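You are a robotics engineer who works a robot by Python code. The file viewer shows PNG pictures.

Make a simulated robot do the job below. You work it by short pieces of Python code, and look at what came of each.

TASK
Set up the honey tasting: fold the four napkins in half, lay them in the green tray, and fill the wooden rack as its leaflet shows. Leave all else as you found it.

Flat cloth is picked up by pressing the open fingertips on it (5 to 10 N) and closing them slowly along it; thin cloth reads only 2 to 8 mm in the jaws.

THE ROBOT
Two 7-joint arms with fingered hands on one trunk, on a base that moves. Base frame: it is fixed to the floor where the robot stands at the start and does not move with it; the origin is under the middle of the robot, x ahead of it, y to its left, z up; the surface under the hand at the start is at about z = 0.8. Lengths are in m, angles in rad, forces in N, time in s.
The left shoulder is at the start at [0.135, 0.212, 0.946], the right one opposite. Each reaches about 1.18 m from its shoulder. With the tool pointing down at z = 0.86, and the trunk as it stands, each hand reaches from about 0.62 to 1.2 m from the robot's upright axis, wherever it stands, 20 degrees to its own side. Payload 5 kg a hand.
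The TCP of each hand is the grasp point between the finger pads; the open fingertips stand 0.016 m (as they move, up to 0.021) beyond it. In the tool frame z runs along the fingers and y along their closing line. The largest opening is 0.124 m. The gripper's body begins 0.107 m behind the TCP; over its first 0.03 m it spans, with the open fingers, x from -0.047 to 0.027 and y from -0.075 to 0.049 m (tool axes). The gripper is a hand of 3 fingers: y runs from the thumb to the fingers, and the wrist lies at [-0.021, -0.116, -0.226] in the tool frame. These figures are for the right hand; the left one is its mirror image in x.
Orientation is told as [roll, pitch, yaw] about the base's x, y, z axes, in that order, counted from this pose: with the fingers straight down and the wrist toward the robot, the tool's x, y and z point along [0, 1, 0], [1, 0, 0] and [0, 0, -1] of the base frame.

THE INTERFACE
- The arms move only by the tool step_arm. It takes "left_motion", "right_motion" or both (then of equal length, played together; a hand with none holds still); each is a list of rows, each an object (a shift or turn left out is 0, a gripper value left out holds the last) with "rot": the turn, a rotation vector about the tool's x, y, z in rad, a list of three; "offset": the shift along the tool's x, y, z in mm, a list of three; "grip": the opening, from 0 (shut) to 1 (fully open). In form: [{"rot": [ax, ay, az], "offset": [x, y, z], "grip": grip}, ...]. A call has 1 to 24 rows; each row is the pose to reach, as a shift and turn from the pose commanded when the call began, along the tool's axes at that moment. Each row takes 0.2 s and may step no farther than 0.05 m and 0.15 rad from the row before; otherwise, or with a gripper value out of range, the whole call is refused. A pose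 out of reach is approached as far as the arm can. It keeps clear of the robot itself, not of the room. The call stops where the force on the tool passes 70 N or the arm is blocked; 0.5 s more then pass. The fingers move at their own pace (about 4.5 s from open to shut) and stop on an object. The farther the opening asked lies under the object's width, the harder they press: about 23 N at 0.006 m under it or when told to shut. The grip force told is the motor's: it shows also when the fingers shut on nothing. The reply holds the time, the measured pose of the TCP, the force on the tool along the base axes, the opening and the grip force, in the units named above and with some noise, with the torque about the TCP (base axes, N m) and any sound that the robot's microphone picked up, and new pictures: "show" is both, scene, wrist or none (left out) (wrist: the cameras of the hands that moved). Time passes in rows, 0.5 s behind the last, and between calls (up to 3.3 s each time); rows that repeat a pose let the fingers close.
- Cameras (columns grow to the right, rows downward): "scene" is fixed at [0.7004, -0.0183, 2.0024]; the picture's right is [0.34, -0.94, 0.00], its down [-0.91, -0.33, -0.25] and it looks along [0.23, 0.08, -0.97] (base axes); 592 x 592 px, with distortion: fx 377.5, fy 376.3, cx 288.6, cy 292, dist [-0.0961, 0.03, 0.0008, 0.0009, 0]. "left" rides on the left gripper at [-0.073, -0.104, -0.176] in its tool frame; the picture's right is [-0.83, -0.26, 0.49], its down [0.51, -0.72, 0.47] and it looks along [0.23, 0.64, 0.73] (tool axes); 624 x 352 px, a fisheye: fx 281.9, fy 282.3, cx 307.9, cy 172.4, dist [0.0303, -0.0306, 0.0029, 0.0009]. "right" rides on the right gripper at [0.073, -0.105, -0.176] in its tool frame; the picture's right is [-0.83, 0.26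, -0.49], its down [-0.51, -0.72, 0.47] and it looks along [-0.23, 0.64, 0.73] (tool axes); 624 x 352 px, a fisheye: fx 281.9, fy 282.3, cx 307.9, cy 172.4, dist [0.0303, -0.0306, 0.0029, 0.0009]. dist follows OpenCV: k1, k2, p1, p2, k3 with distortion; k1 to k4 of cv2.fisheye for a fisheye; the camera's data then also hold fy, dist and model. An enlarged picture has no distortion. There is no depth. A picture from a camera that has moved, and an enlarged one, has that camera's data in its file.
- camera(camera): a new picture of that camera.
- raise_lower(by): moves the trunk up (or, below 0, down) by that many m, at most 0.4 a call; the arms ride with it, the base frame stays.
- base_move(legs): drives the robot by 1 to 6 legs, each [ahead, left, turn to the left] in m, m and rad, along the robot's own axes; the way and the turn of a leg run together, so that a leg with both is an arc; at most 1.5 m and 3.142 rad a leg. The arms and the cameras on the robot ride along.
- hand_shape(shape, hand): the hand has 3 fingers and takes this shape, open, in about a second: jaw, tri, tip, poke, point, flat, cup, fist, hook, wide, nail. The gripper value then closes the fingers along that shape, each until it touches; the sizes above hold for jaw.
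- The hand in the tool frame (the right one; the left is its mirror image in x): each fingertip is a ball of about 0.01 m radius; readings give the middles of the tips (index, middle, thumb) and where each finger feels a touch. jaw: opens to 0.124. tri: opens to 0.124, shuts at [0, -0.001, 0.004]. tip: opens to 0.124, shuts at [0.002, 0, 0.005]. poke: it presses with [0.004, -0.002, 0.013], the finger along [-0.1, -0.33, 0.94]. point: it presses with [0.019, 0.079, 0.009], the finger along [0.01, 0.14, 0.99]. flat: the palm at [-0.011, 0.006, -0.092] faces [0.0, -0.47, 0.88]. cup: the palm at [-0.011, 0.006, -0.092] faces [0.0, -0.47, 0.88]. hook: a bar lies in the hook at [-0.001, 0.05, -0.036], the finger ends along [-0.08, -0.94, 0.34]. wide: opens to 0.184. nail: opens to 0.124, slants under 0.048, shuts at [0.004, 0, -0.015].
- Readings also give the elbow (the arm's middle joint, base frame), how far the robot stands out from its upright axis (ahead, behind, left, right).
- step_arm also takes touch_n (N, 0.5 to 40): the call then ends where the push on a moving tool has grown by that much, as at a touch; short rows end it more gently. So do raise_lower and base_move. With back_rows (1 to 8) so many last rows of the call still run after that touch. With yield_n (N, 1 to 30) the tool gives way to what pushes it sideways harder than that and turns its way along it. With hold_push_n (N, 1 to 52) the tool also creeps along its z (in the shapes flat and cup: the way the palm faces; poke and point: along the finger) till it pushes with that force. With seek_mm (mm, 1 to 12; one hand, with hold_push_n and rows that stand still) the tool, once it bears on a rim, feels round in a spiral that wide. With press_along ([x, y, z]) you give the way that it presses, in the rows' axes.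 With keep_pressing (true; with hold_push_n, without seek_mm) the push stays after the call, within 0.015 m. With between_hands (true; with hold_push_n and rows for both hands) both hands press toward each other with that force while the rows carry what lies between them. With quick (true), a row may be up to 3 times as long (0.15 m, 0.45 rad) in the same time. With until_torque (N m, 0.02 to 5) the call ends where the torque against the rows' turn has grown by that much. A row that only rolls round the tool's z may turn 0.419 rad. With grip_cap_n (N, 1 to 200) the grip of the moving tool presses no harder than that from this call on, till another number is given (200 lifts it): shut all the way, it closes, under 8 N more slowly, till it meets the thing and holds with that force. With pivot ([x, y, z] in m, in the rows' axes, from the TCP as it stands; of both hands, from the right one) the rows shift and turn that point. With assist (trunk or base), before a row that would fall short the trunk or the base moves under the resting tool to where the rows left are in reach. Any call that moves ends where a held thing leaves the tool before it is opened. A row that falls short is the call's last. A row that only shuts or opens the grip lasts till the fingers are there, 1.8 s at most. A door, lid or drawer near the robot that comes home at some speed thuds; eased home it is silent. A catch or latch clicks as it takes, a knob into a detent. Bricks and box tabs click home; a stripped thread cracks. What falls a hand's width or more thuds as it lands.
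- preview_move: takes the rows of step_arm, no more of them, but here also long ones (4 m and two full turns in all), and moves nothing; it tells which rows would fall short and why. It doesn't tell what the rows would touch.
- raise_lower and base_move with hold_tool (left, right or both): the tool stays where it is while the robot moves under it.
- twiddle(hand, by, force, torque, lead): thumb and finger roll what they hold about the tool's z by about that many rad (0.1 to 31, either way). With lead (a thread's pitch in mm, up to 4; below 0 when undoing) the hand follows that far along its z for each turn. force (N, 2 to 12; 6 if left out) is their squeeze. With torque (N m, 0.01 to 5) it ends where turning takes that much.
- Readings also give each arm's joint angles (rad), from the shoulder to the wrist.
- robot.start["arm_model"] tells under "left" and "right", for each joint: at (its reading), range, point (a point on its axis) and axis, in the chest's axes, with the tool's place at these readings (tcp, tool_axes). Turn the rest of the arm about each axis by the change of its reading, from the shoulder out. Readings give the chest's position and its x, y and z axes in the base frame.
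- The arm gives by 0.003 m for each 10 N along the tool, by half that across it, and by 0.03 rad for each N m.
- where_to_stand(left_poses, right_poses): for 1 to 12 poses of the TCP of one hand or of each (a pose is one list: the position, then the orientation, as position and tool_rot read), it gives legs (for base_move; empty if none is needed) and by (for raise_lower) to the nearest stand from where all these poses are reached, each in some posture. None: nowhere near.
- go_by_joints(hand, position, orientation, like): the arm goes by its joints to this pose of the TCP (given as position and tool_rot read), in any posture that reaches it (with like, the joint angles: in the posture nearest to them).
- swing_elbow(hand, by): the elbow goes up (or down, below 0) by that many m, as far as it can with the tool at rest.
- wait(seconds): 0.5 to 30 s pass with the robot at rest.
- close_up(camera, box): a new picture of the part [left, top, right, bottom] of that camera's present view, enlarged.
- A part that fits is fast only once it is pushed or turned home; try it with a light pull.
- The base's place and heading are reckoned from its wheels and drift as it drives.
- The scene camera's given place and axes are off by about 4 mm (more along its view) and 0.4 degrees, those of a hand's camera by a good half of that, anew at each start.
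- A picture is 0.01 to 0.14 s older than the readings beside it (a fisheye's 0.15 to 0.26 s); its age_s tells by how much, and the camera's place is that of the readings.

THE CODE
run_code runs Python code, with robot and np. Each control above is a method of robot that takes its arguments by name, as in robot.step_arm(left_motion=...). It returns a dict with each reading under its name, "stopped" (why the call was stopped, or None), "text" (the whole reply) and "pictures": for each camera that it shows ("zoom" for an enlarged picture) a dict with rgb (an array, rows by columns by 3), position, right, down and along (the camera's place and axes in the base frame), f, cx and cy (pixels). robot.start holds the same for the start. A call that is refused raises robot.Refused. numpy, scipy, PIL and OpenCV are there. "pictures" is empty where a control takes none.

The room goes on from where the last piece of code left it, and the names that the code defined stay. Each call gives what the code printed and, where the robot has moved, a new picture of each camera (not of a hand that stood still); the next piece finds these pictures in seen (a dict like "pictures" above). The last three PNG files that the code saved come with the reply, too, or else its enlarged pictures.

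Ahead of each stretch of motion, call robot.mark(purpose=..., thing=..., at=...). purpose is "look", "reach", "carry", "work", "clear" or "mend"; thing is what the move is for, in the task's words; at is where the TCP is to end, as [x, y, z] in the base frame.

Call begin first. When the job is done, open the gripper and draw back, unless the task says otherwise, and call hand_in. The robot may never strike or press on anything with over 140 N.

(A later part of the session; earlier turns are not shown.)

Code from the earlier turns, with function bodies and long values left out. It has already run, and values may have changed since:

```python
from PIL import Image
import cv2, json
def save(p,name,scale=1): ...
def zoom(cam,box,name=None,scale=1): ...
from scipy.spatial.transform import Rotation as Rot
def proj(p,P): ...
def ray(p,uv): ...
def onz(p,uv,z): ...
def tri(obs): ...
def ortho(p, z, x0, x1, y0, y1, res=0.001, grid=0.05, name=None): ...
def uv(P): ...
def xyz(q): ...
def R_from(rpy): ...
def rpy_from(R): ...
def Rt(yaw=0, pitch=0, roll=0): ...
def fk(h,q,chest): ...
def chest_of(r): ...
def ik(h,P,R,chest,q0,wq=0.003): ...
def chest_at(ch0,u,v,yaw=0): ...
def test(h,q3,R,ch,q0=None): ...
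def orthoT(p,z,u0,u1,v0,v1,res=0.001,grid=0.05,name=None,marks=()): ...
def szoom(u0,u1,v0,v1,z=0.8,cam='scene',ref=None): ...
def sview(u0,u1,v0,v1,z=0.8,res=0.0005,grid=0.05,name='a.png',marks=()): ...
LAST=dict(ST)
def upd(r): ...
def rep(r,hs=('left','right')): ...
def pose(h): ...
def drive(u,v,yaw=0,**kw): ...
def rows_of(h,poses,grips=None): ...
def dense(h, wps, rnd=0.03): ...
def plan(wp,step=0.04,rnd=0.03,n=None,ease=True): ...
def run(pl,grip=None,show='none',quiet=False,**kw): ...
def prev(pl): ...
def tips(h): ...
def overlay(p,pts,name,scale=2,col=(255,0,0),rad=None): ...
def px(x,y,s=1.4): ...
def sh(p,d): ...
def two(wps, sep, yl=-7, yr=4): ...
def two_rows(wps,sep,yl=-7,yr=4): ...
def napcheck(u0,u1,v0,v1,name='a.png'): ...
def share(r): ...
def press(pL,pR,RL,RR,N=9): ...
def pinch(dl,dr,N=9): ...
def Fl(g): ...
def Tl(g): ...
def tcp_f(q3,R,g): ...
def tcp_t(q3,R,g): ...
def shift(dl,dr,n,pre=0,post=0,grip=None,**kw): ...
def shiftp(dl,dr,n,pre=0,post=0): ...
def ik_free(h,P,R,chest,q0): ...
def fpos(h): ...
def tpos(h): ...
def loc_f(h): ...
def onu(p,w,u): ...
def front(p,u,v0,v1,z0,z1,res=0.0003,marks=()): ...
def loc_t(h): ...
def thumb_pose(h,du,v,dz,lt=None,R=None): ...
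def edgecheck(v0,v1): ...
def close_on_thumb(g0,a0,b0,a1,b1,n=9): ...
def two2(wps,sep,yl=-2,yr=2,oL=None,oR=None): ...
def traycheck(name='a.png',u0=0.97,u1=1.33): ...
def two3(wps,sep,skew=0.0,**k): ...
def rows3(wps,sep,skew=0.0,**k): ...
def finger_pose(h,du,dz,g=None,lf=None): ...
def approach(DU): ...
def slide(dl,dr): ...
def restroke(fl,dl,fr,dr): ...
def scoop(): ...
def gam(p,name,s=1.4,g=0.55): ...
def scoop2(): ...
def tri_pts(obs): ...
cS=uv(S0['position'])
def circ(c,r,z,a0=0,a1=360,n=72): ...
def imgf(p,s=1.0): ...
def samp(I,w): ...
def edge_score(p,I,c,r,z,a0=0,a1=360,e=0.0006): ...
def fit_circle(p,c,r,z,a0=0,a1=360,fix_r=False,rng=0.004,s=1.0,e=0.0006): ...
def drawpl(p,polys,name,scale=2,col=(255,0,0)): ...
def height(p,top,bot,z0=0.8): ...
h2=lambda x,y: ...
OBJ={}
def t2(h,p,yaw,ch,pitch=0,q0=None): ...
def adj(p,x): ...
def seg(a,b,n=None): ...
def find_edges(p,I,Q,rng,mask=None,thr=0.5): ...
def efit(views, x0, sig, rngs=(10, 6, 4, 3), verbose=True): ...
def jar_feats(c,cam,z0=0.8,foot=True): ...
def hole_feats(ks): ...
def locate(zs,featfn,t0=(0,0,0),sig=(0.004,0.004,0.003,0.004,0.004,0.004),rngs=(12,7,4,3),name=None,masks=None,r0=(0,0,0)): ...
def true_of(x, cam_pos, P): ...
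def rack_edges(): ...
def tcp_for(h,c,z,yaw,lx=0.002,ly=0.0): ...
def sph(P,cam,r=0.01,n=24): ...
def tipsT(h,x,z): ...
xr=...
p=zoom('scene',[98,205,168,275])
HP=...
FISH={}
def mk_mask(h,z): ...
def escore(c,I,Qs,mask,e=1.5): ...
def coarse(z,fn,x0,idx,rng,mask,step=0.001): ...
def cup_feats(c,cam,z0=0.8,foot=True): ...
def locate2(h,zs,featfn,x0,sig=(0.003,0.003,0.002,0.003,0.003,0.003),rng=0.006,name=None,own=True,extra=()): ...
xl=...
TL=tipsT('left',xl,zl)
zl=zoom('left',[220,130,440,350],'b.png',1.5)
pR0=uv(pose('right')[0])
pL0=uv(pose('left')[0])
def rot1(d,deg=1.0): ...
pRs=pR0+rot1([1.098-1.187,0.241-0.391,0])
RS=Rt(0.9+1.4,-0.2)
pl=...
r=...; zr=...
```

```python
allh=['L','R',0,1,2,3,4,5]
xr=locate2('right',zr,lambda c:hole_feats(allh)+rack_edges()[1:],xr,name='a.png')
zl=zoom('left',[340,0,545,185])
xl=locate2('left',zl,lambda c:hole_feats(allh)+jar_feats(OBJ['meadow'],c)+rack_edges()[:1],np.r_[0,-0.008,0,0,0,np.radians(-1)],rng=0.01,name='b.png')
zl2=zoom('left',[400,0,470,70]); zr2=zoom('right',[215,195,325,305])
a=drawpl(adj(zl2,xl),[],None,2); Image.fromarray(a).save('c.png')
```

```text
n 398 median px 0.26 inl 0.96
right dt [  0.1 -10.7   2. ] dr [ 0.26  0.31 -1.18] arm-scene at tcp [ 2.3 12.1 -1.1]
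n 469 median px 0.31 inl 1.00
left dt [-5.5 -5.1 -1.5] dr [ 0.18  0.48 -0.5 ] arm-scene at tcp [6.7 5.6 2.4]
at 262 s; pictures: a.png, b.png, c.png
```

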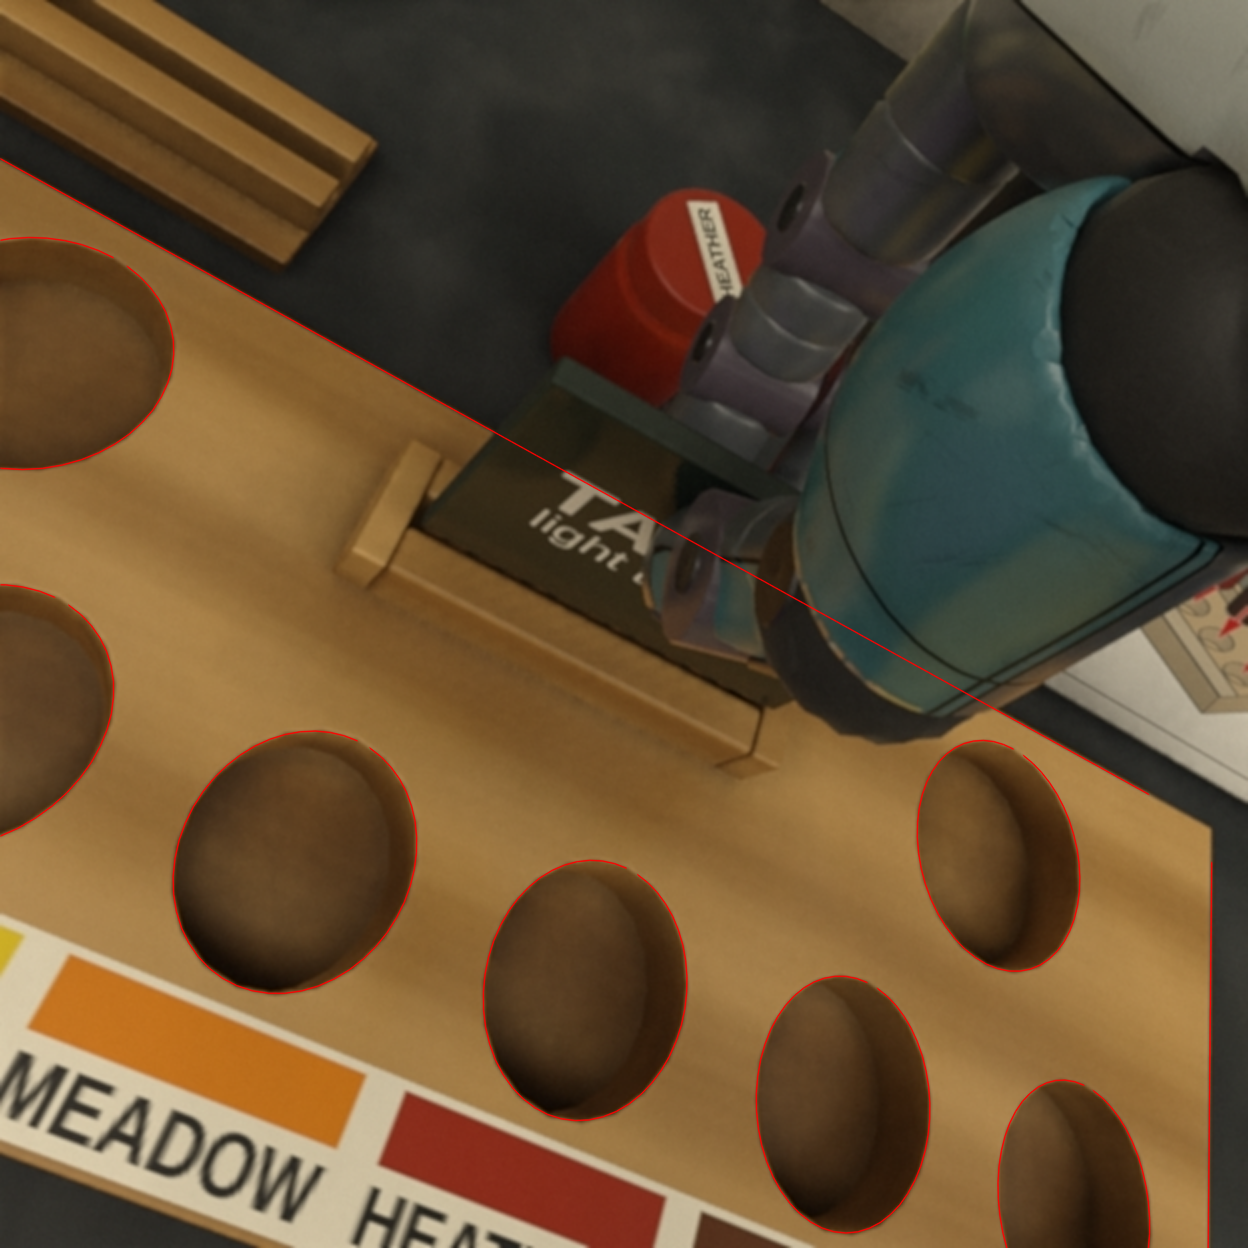

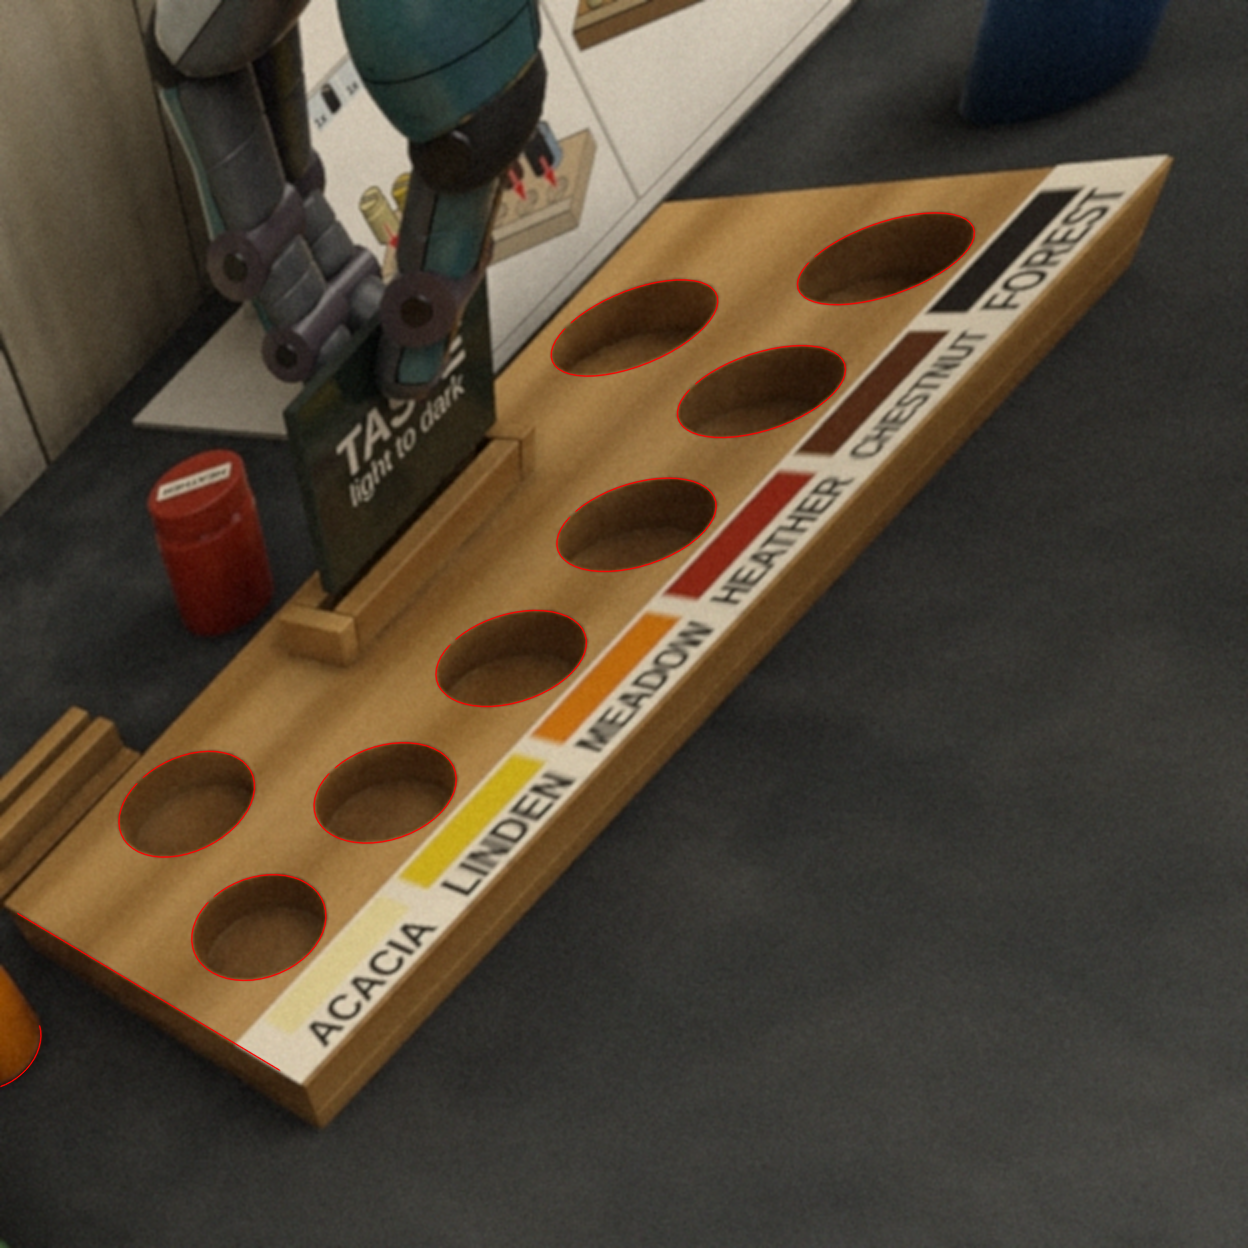

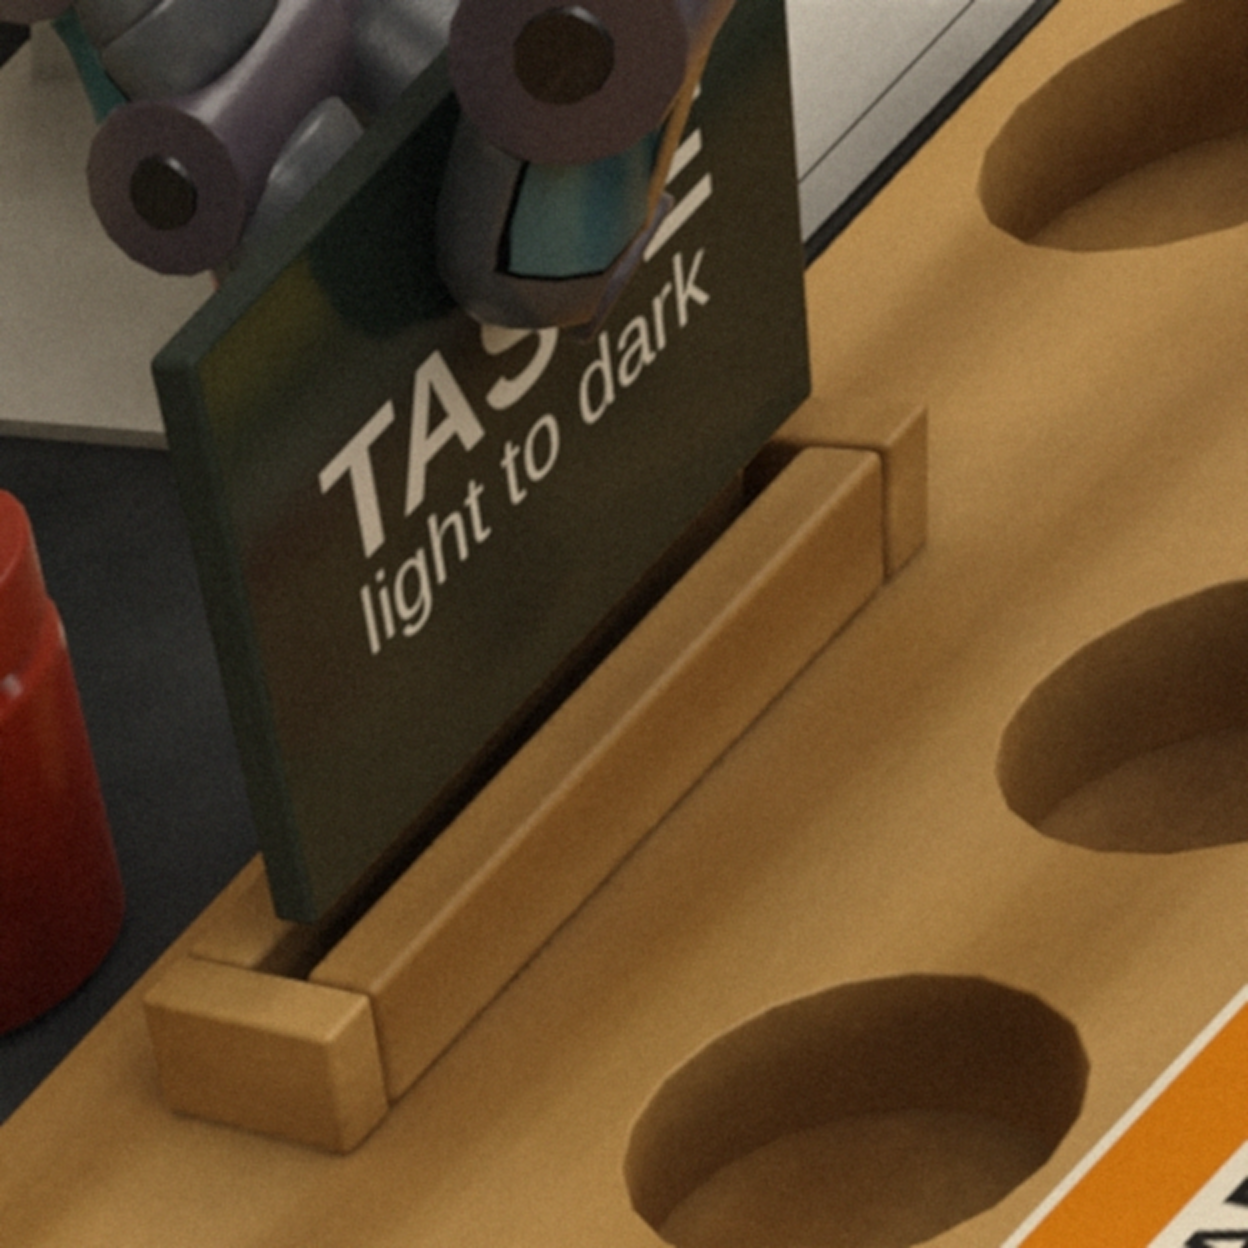

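```python
drawpl(adj(zr2,xr),[],'a.png');
```

```text
at 262 s; pictures: a.png
```

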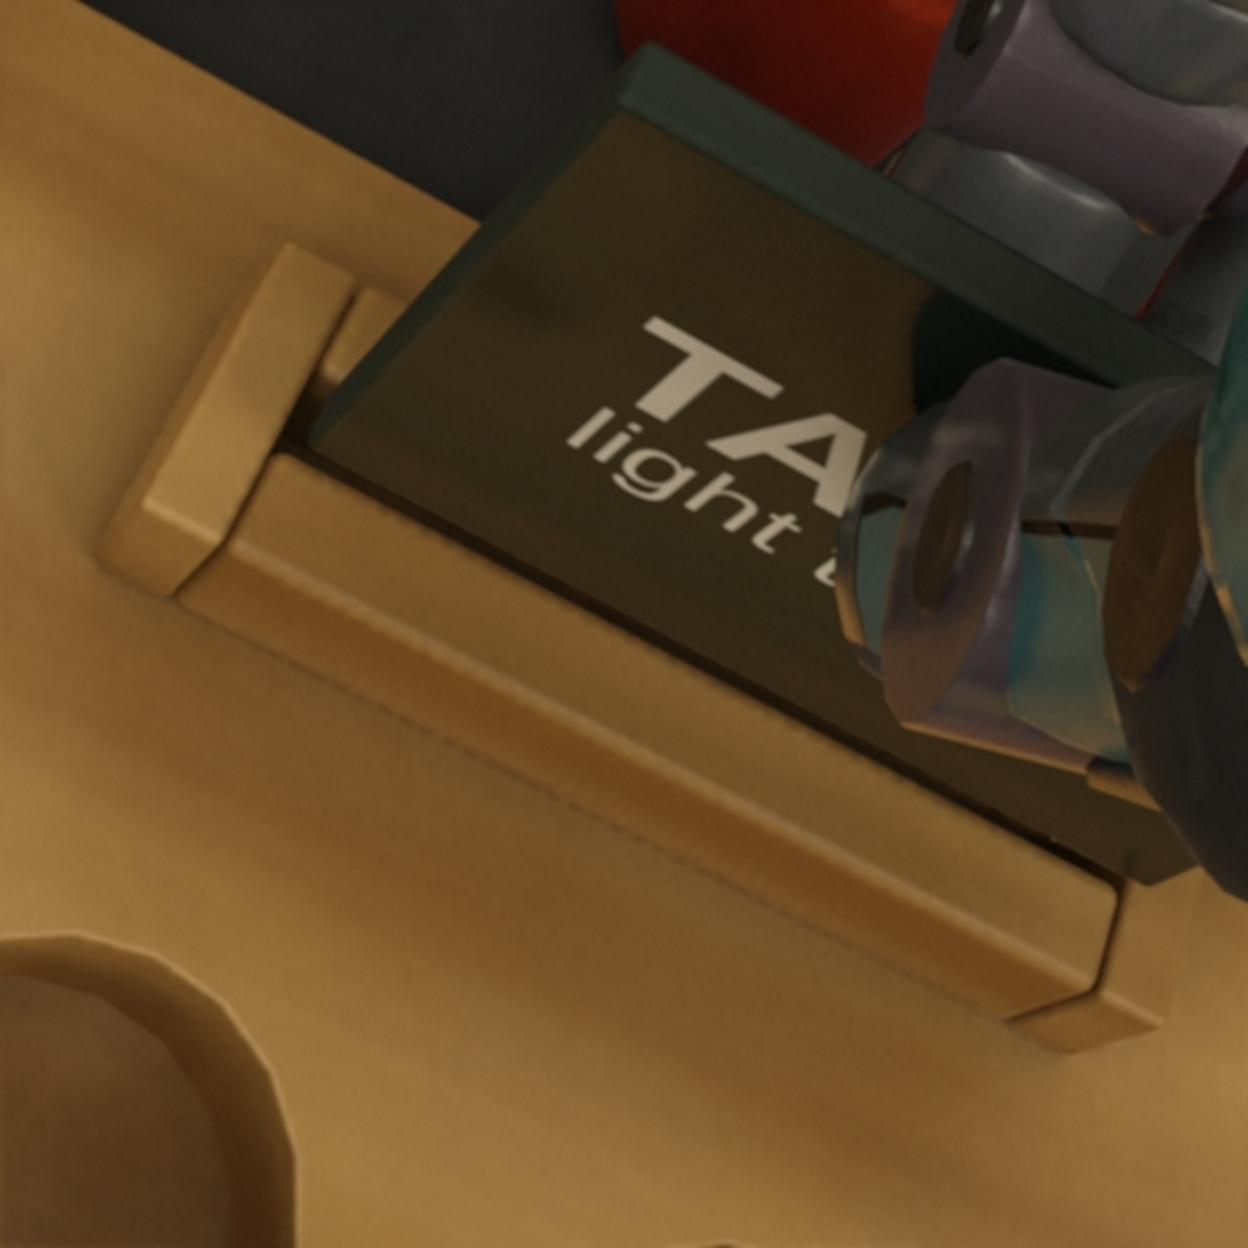

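```python
A=adj(zr2,xr); B=adj(zl2,xl)
for nm,a,b in[('card BL front',(309,445),(311,925)),('card BR front',(1148,886),(812,392)),('card TL front',(620,102),(186,374)),('card TL back',(648,39),(152,363)),
              ('slot L front',(274,450),(306,980)),('slot R front',(1121,885),(803,447)),('slot L back',(311,376),(251,969)),('blk corner',(145,505),(331,1041)),('blk R corner',(1161,1024),(928,404))]:
    X,e=tri([(A,h2(*a)),(B,h2(*b))]); print(nm,np.round(uv(X)*1000,1),np.round(np.array(e)*1000,2))
for z in (0.848,0.852): print(z,np.round(uv(onz(B,[h2(276,917),h2(311,925)],z))*1000,1))
```

```text
card BL front [1092.2  284.7  856.1] [0.06 0.06]
card BR front [1091.9  197.7  857. ] [0.33 0.33]
card TL front [1095.3  284.9  924.3] [0.27 0.27]
card TL back [1099.6  285.1  925.5] [0.63 0.63]
slot L front [1093.   286.3  849.3] [0.19 0.19]
slot R front [1094.1  196.6  849.1] [0.28 0.28]
slot L back [1100.6  286.5  849.5] [0.03 0.03]
blk corner [1083.7  293.7  849. ] [0.29 0.29]
blk R corner [1084.   188.9  849.3] [0.41 0.41]
0.848 [[1105.   276.9  848. ]
 [1099.7  277.1  848. ]]
0.852 [[1101.2  280.7  852. ]
 [1096.   280.8  852. ]]
at 262 s; pictures: none, as the robot has not moved
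```

```python
def nudge(h,d,drot=(0,0,0),n=2,post=0,**kw):
    # shift d (table axes) and turn drot (deg, about the table axes through the TCP)
    P,R=pose(h); ps=[]
    for t in list((np.arange(n)+1)/n)+[1]*post:
        ps.append((P+xyz(np.array(d,float))*t,Rot.from_rotvec(xyz(np.radians(drot))*t).as_matrix()@R))
    return run({h:ps},**kw)
print(Rot.from_rotvec(np.radians([0,-2.6,0])).apply([0,0,-0.058]))
r=nudge('right',[0.0001,0.0002,-0.0045],(0,-2.6,0.6))
zr=zoom('right',[170,130,410,352]); zr2=zoom('right',[215,195,325,305],'a.png',2); zl2=zoom('left',[400,0,470,70],'b.png',2)
xr=locate2('right',zr,lambda c:hole_feats(allh)+rack_edges()[1:],xr,rng=0.002)
```

```text
[ 0.0026  0.     -0.0579]
t 263.1 stopped None
right uvz [1.103  0.2549 0.9078] rpy [-0.1 -2.5  3. ] F [0.0, -0.3, 0.0] open 0.0012 gf 12.4 elbow [ 0.69 -0.06  0.96] q [ 1.66  0.37 -0.86  1.52  0.56 -1.5   0.71]
{'left_touch': [[-0.0064, 0.0222, 0.0055], [0.0115, 0.0212, 0.0051], [-0.0004, -0.0261, 0.0031]], 'right_touch': [[0.0076, 0.0013, 0.0054], [-0.0144, 0.0002, 0.0058], [-0.0011, -0.0043, 0.0028]], "right joints allow a turn about the tool's z of": [2.269, -2.269]}
n 392 median px 0.28 inl 0.94
right dt [  2.2 -10.3   5. ] dr [ 0.44  0.99 -1.42] arm-scene at tcp [ 2.5 11.8 -2.5]
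at 263 s; pictures: scene, right, a.png, b.png
```

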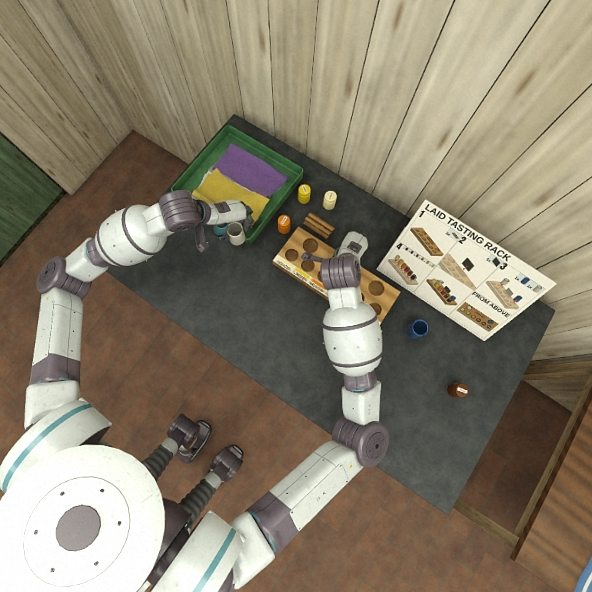

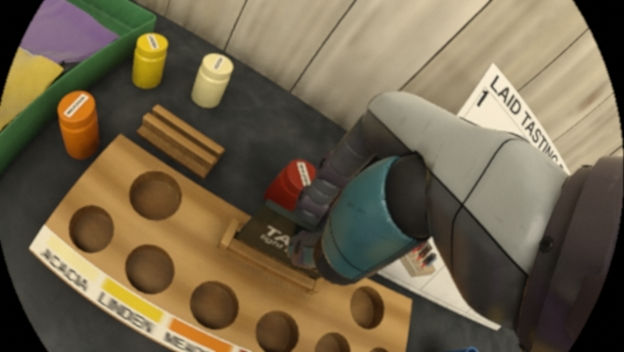

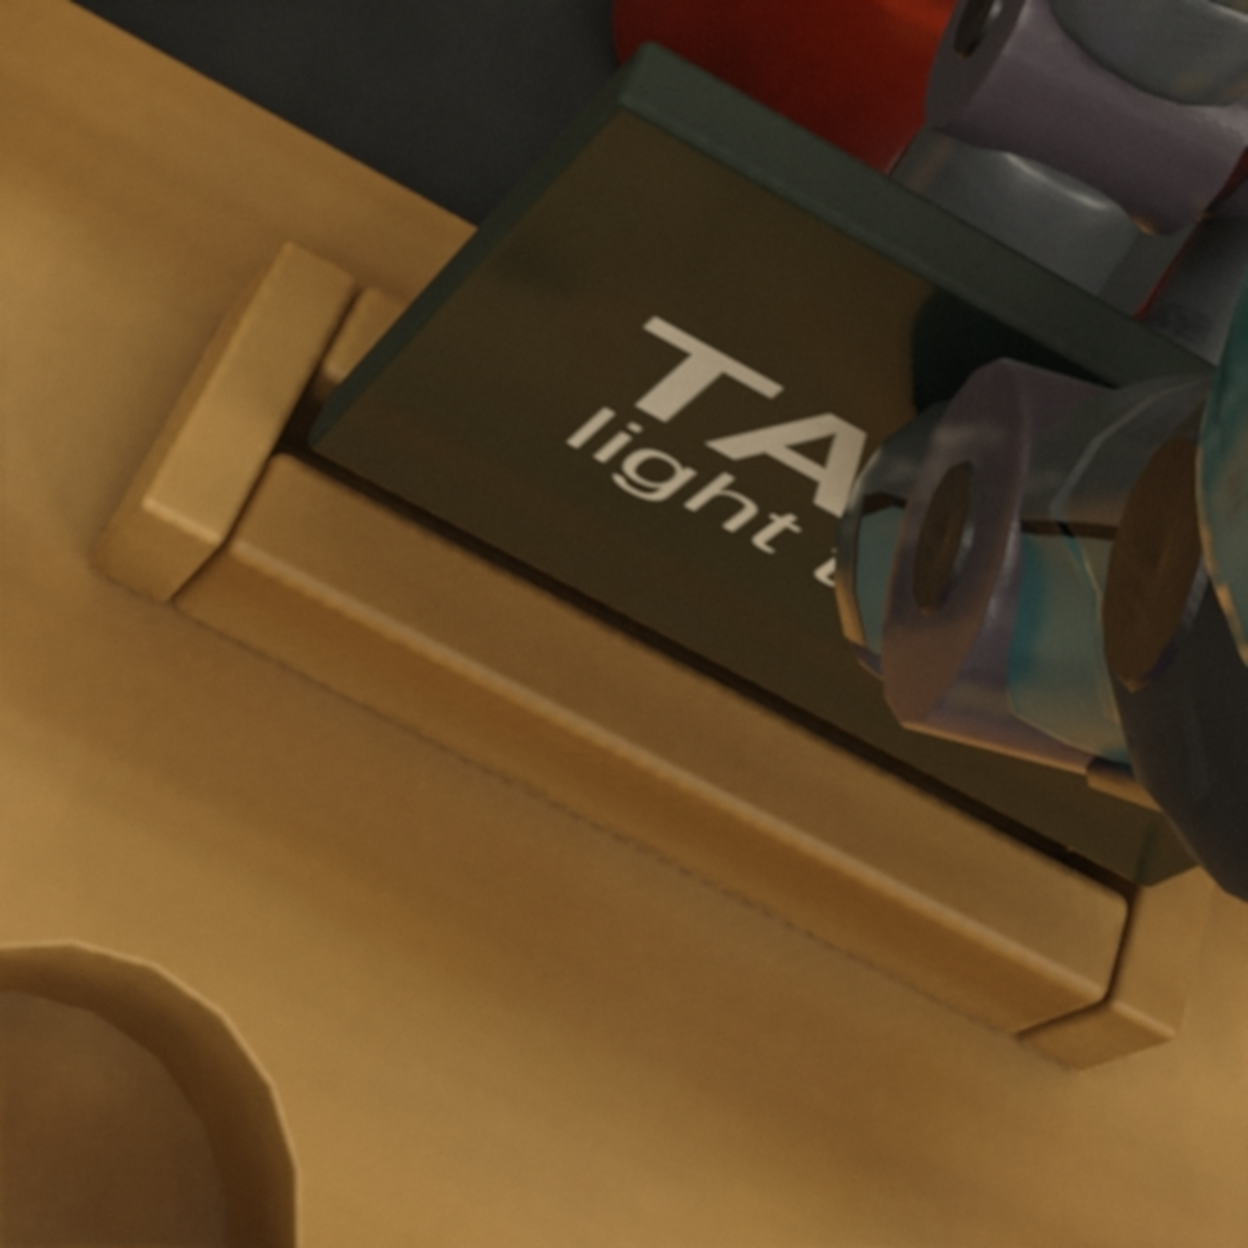

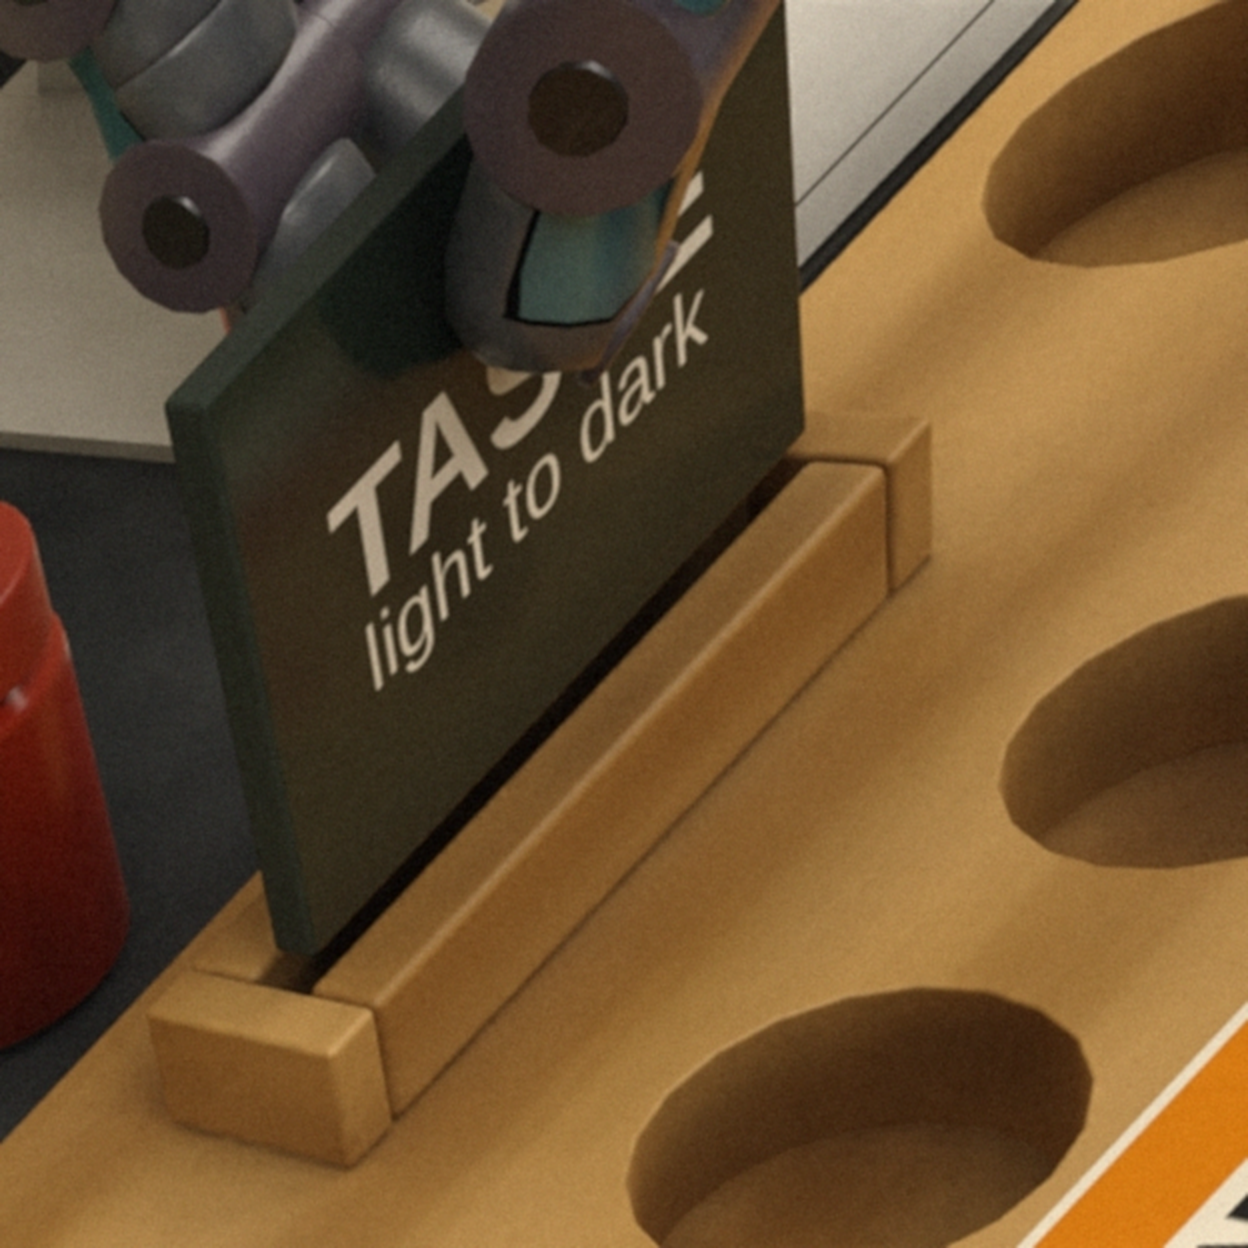

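```python
zl=zoom('left',[340,0,545,185])
xl=locate2('left',zl,lambda c:hole_feats(allh)+jar_feats(OBJ['meadow'],c)+rack_edges()[:1],xl,rng=0.003)
A=adj(zr2,xr); B=adj(zl2,xl)
for nm,a,b in[('card BL front',(309,445),(312,958)),('card BR front',(1148,886),(805,431)),('card TL front',(620,102),(200,414)),
              ('slot L front',(273,450),(311,995)),('slot R front',(1132,896),(806,461)),('slot L back',(310,376),(256,983)),('blk corner',(143,505),(335,1056)),('blk R corner',(1175,1037),(932,420))]:
    X,e=tri([(A,h2(*a)),(B,h2(*b))]); print(nm,np.round(uv(X)*1000,1),np.round(np.array(e)*1000,2))
```

```text
n 469 median px 0.32 inl 1.00
left dt [-5.1 -6.1 -0.4] dr [ 0.15  0.45 -0.45] arm-scene at tcp [6.3 6.6 1.3]
card BL front [1093.4  284.4  852.8] [0.08 0.08]
card BR front [1093.4  197.5  853.8] [0.27 0.27]
card TL front [1094.5  284.7  921.6] [0.15 0.15]
slot L front [1092.9  286.4  849.3] [0.31 0.31]
slot R front [1094.   196.7  849.3] [0.16 0.16]
slot L back [1100.3  286.7  849.7] [0.13 0.13]
blk corner [1083.5  293.8  849. ] [0.33 0.33]
blk R corner [1084.1  188.6  849. ] [0.34 0.34]
at 263 s; pictures: 388_zoom.png
```

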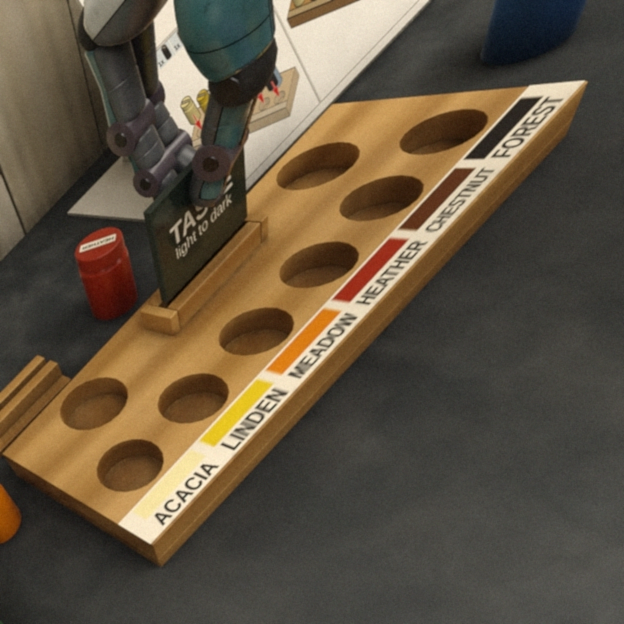

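```python
zr=zoom('right',[170,130,410,352]); zr2b=zoom('right',[215,195,325,305],'a.png',2); zl2b=zoom('left',[400,0,470,70],'b.png',2)
xr=locate2('right',zr,lambda c:hole_feats(allh)+rack_edges()[1:],xr,rng=0.002)
print(zr['age_s'],zr2['age_s'],zr2b['position'],zr2['position'])
```

```text
n 390 median px 0.26 inl 0.95
right dt [  2.4 -10.3   5.1] dr [ 0.45  1.04 -1.42] arm-scene at tcp [ 2.5 11.8 -2.5]
0.23 0.23 [1.0385 0.0515 1.0792] [1.0385 0.0515 1.0792]
at 263 s; pictures: a.png, b.png
```

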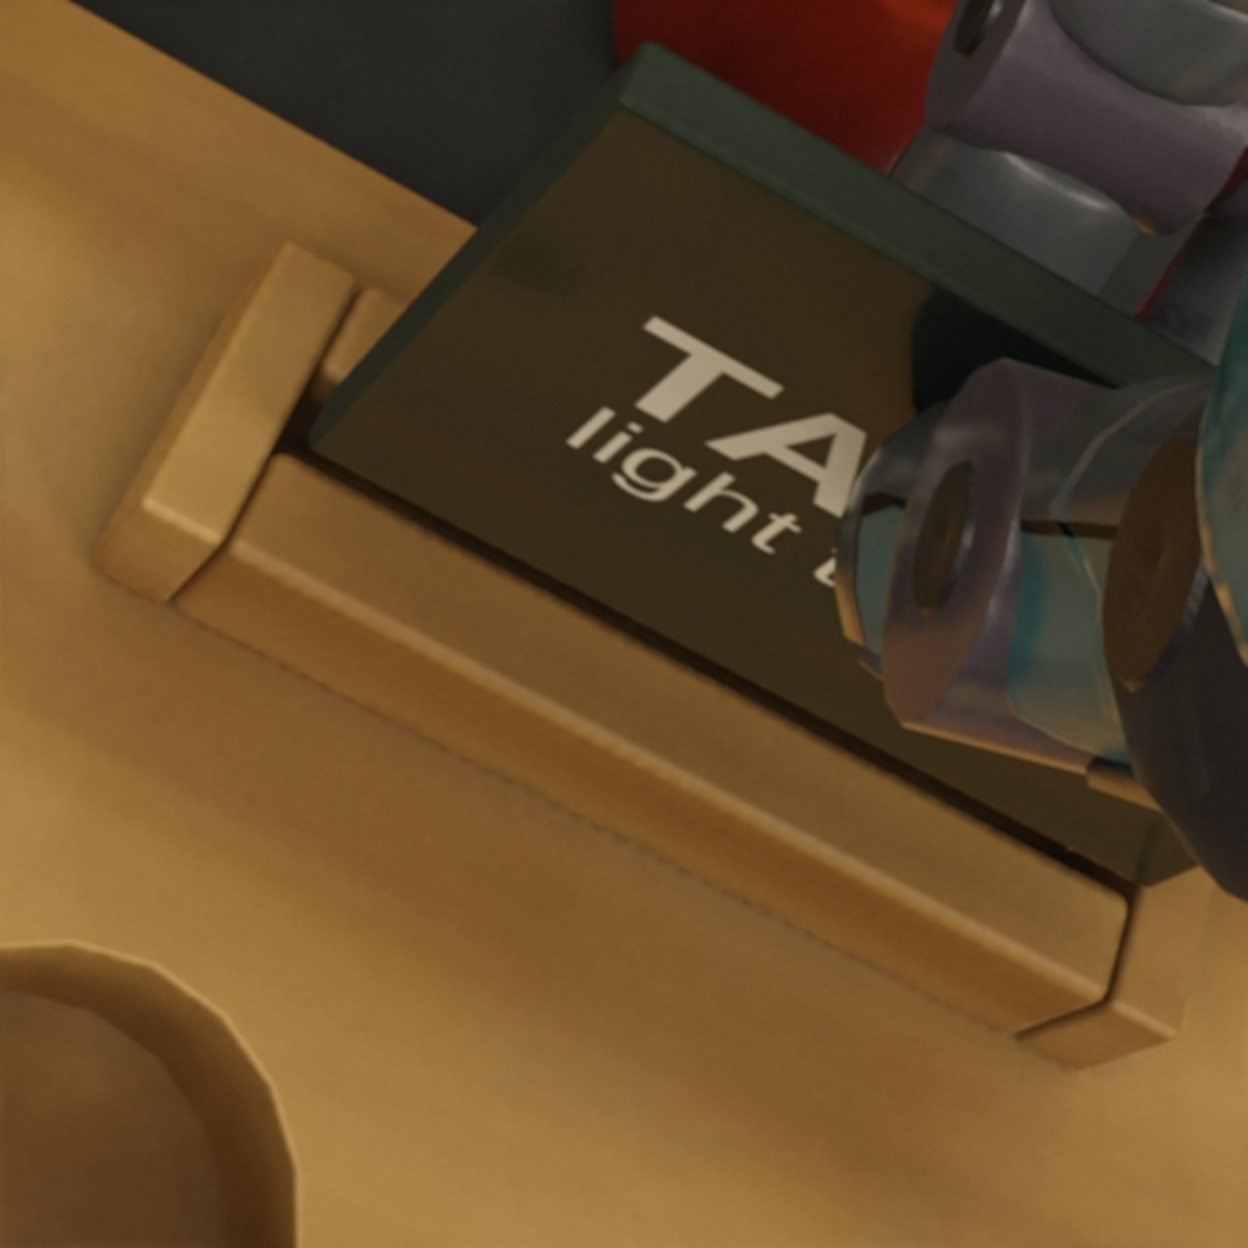

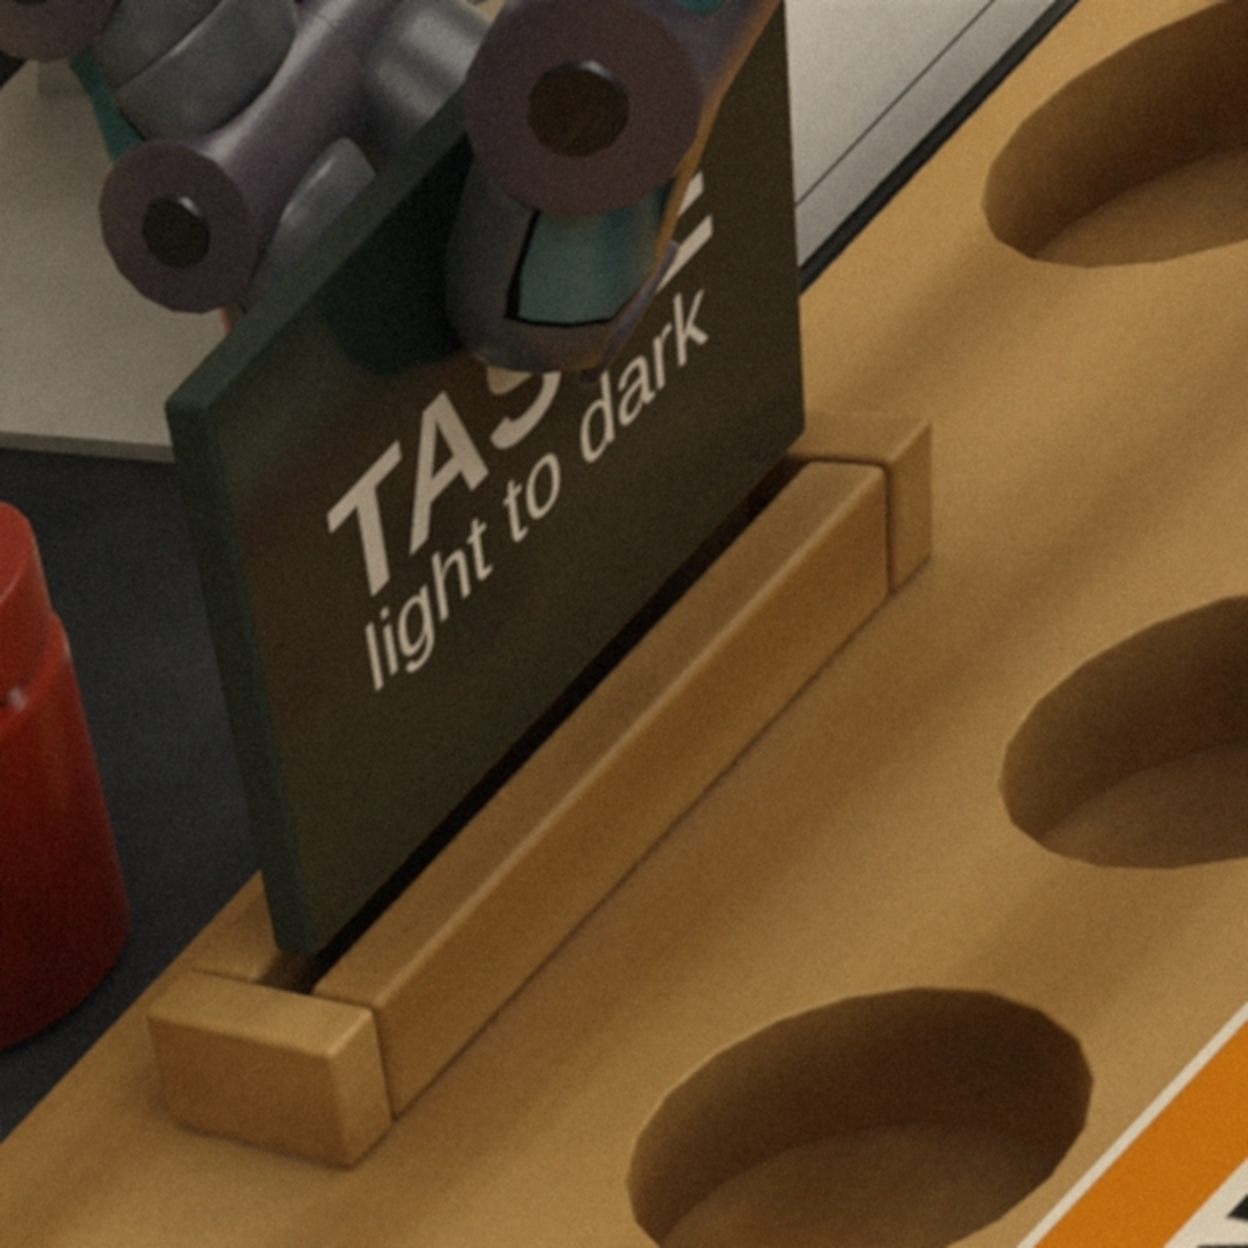

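```python
P,R=pose('right')
robot.mark(purpose='carry',thing='TASTE card',at=[float(a) for a in P+[0,0,-0.021]])
z0=P[2]
r=run({'right':[(P+xyz([0.0002,0.0003,-0.004*(i+1)]),R) for i in range(7)]},touch_n=3)
print('sank',z0-pose('right')[0][2])
zr2=zoom('right',[215,195,325,305],'a.png',1.3); zl2=zoom('left',[400,0,470,70],'b.png',1.3)
```

```text
t 265.1 stopped stopped in row 7 (right hand): the force on the tool changed by as much as was asked; the commanded pose now lies on the row's line, as far along as the tool got
right uvz [1.1034 0.2554 0.8886] rpy [-0.1 -2.4  3. ] F [-0.1, -0.3, 0.5] open 0.0012 gf 12.4 elbow [ 0.68 -0.06  0.95] q [ 1.63  0.37 -0.86  1.51  0.54 -1.48  0.71]
{'left_touch': [[-0.0071, 0.0218, 0.0049], [0.0119, 0.0213, 0.0046], [0.0002, -0.0261, 0.0042]], 'right_touch': [[0.0082, 0.0014, 0.0044], [-0.0159, -0.0004, 0.0049], [0.0003, -0.0053, 0.0025]], "right joints allow a turn about the tool's z of": [1.047, -2.269], 'stopped in row 7 (right hand)': "the force on the tool changed by as much as was asked; the commanded pose now lies on the row's line, as far along as the tool got"}
sank 0.019200000000000106
at 265 s; pictures: scene, right, a.png, b.png
```

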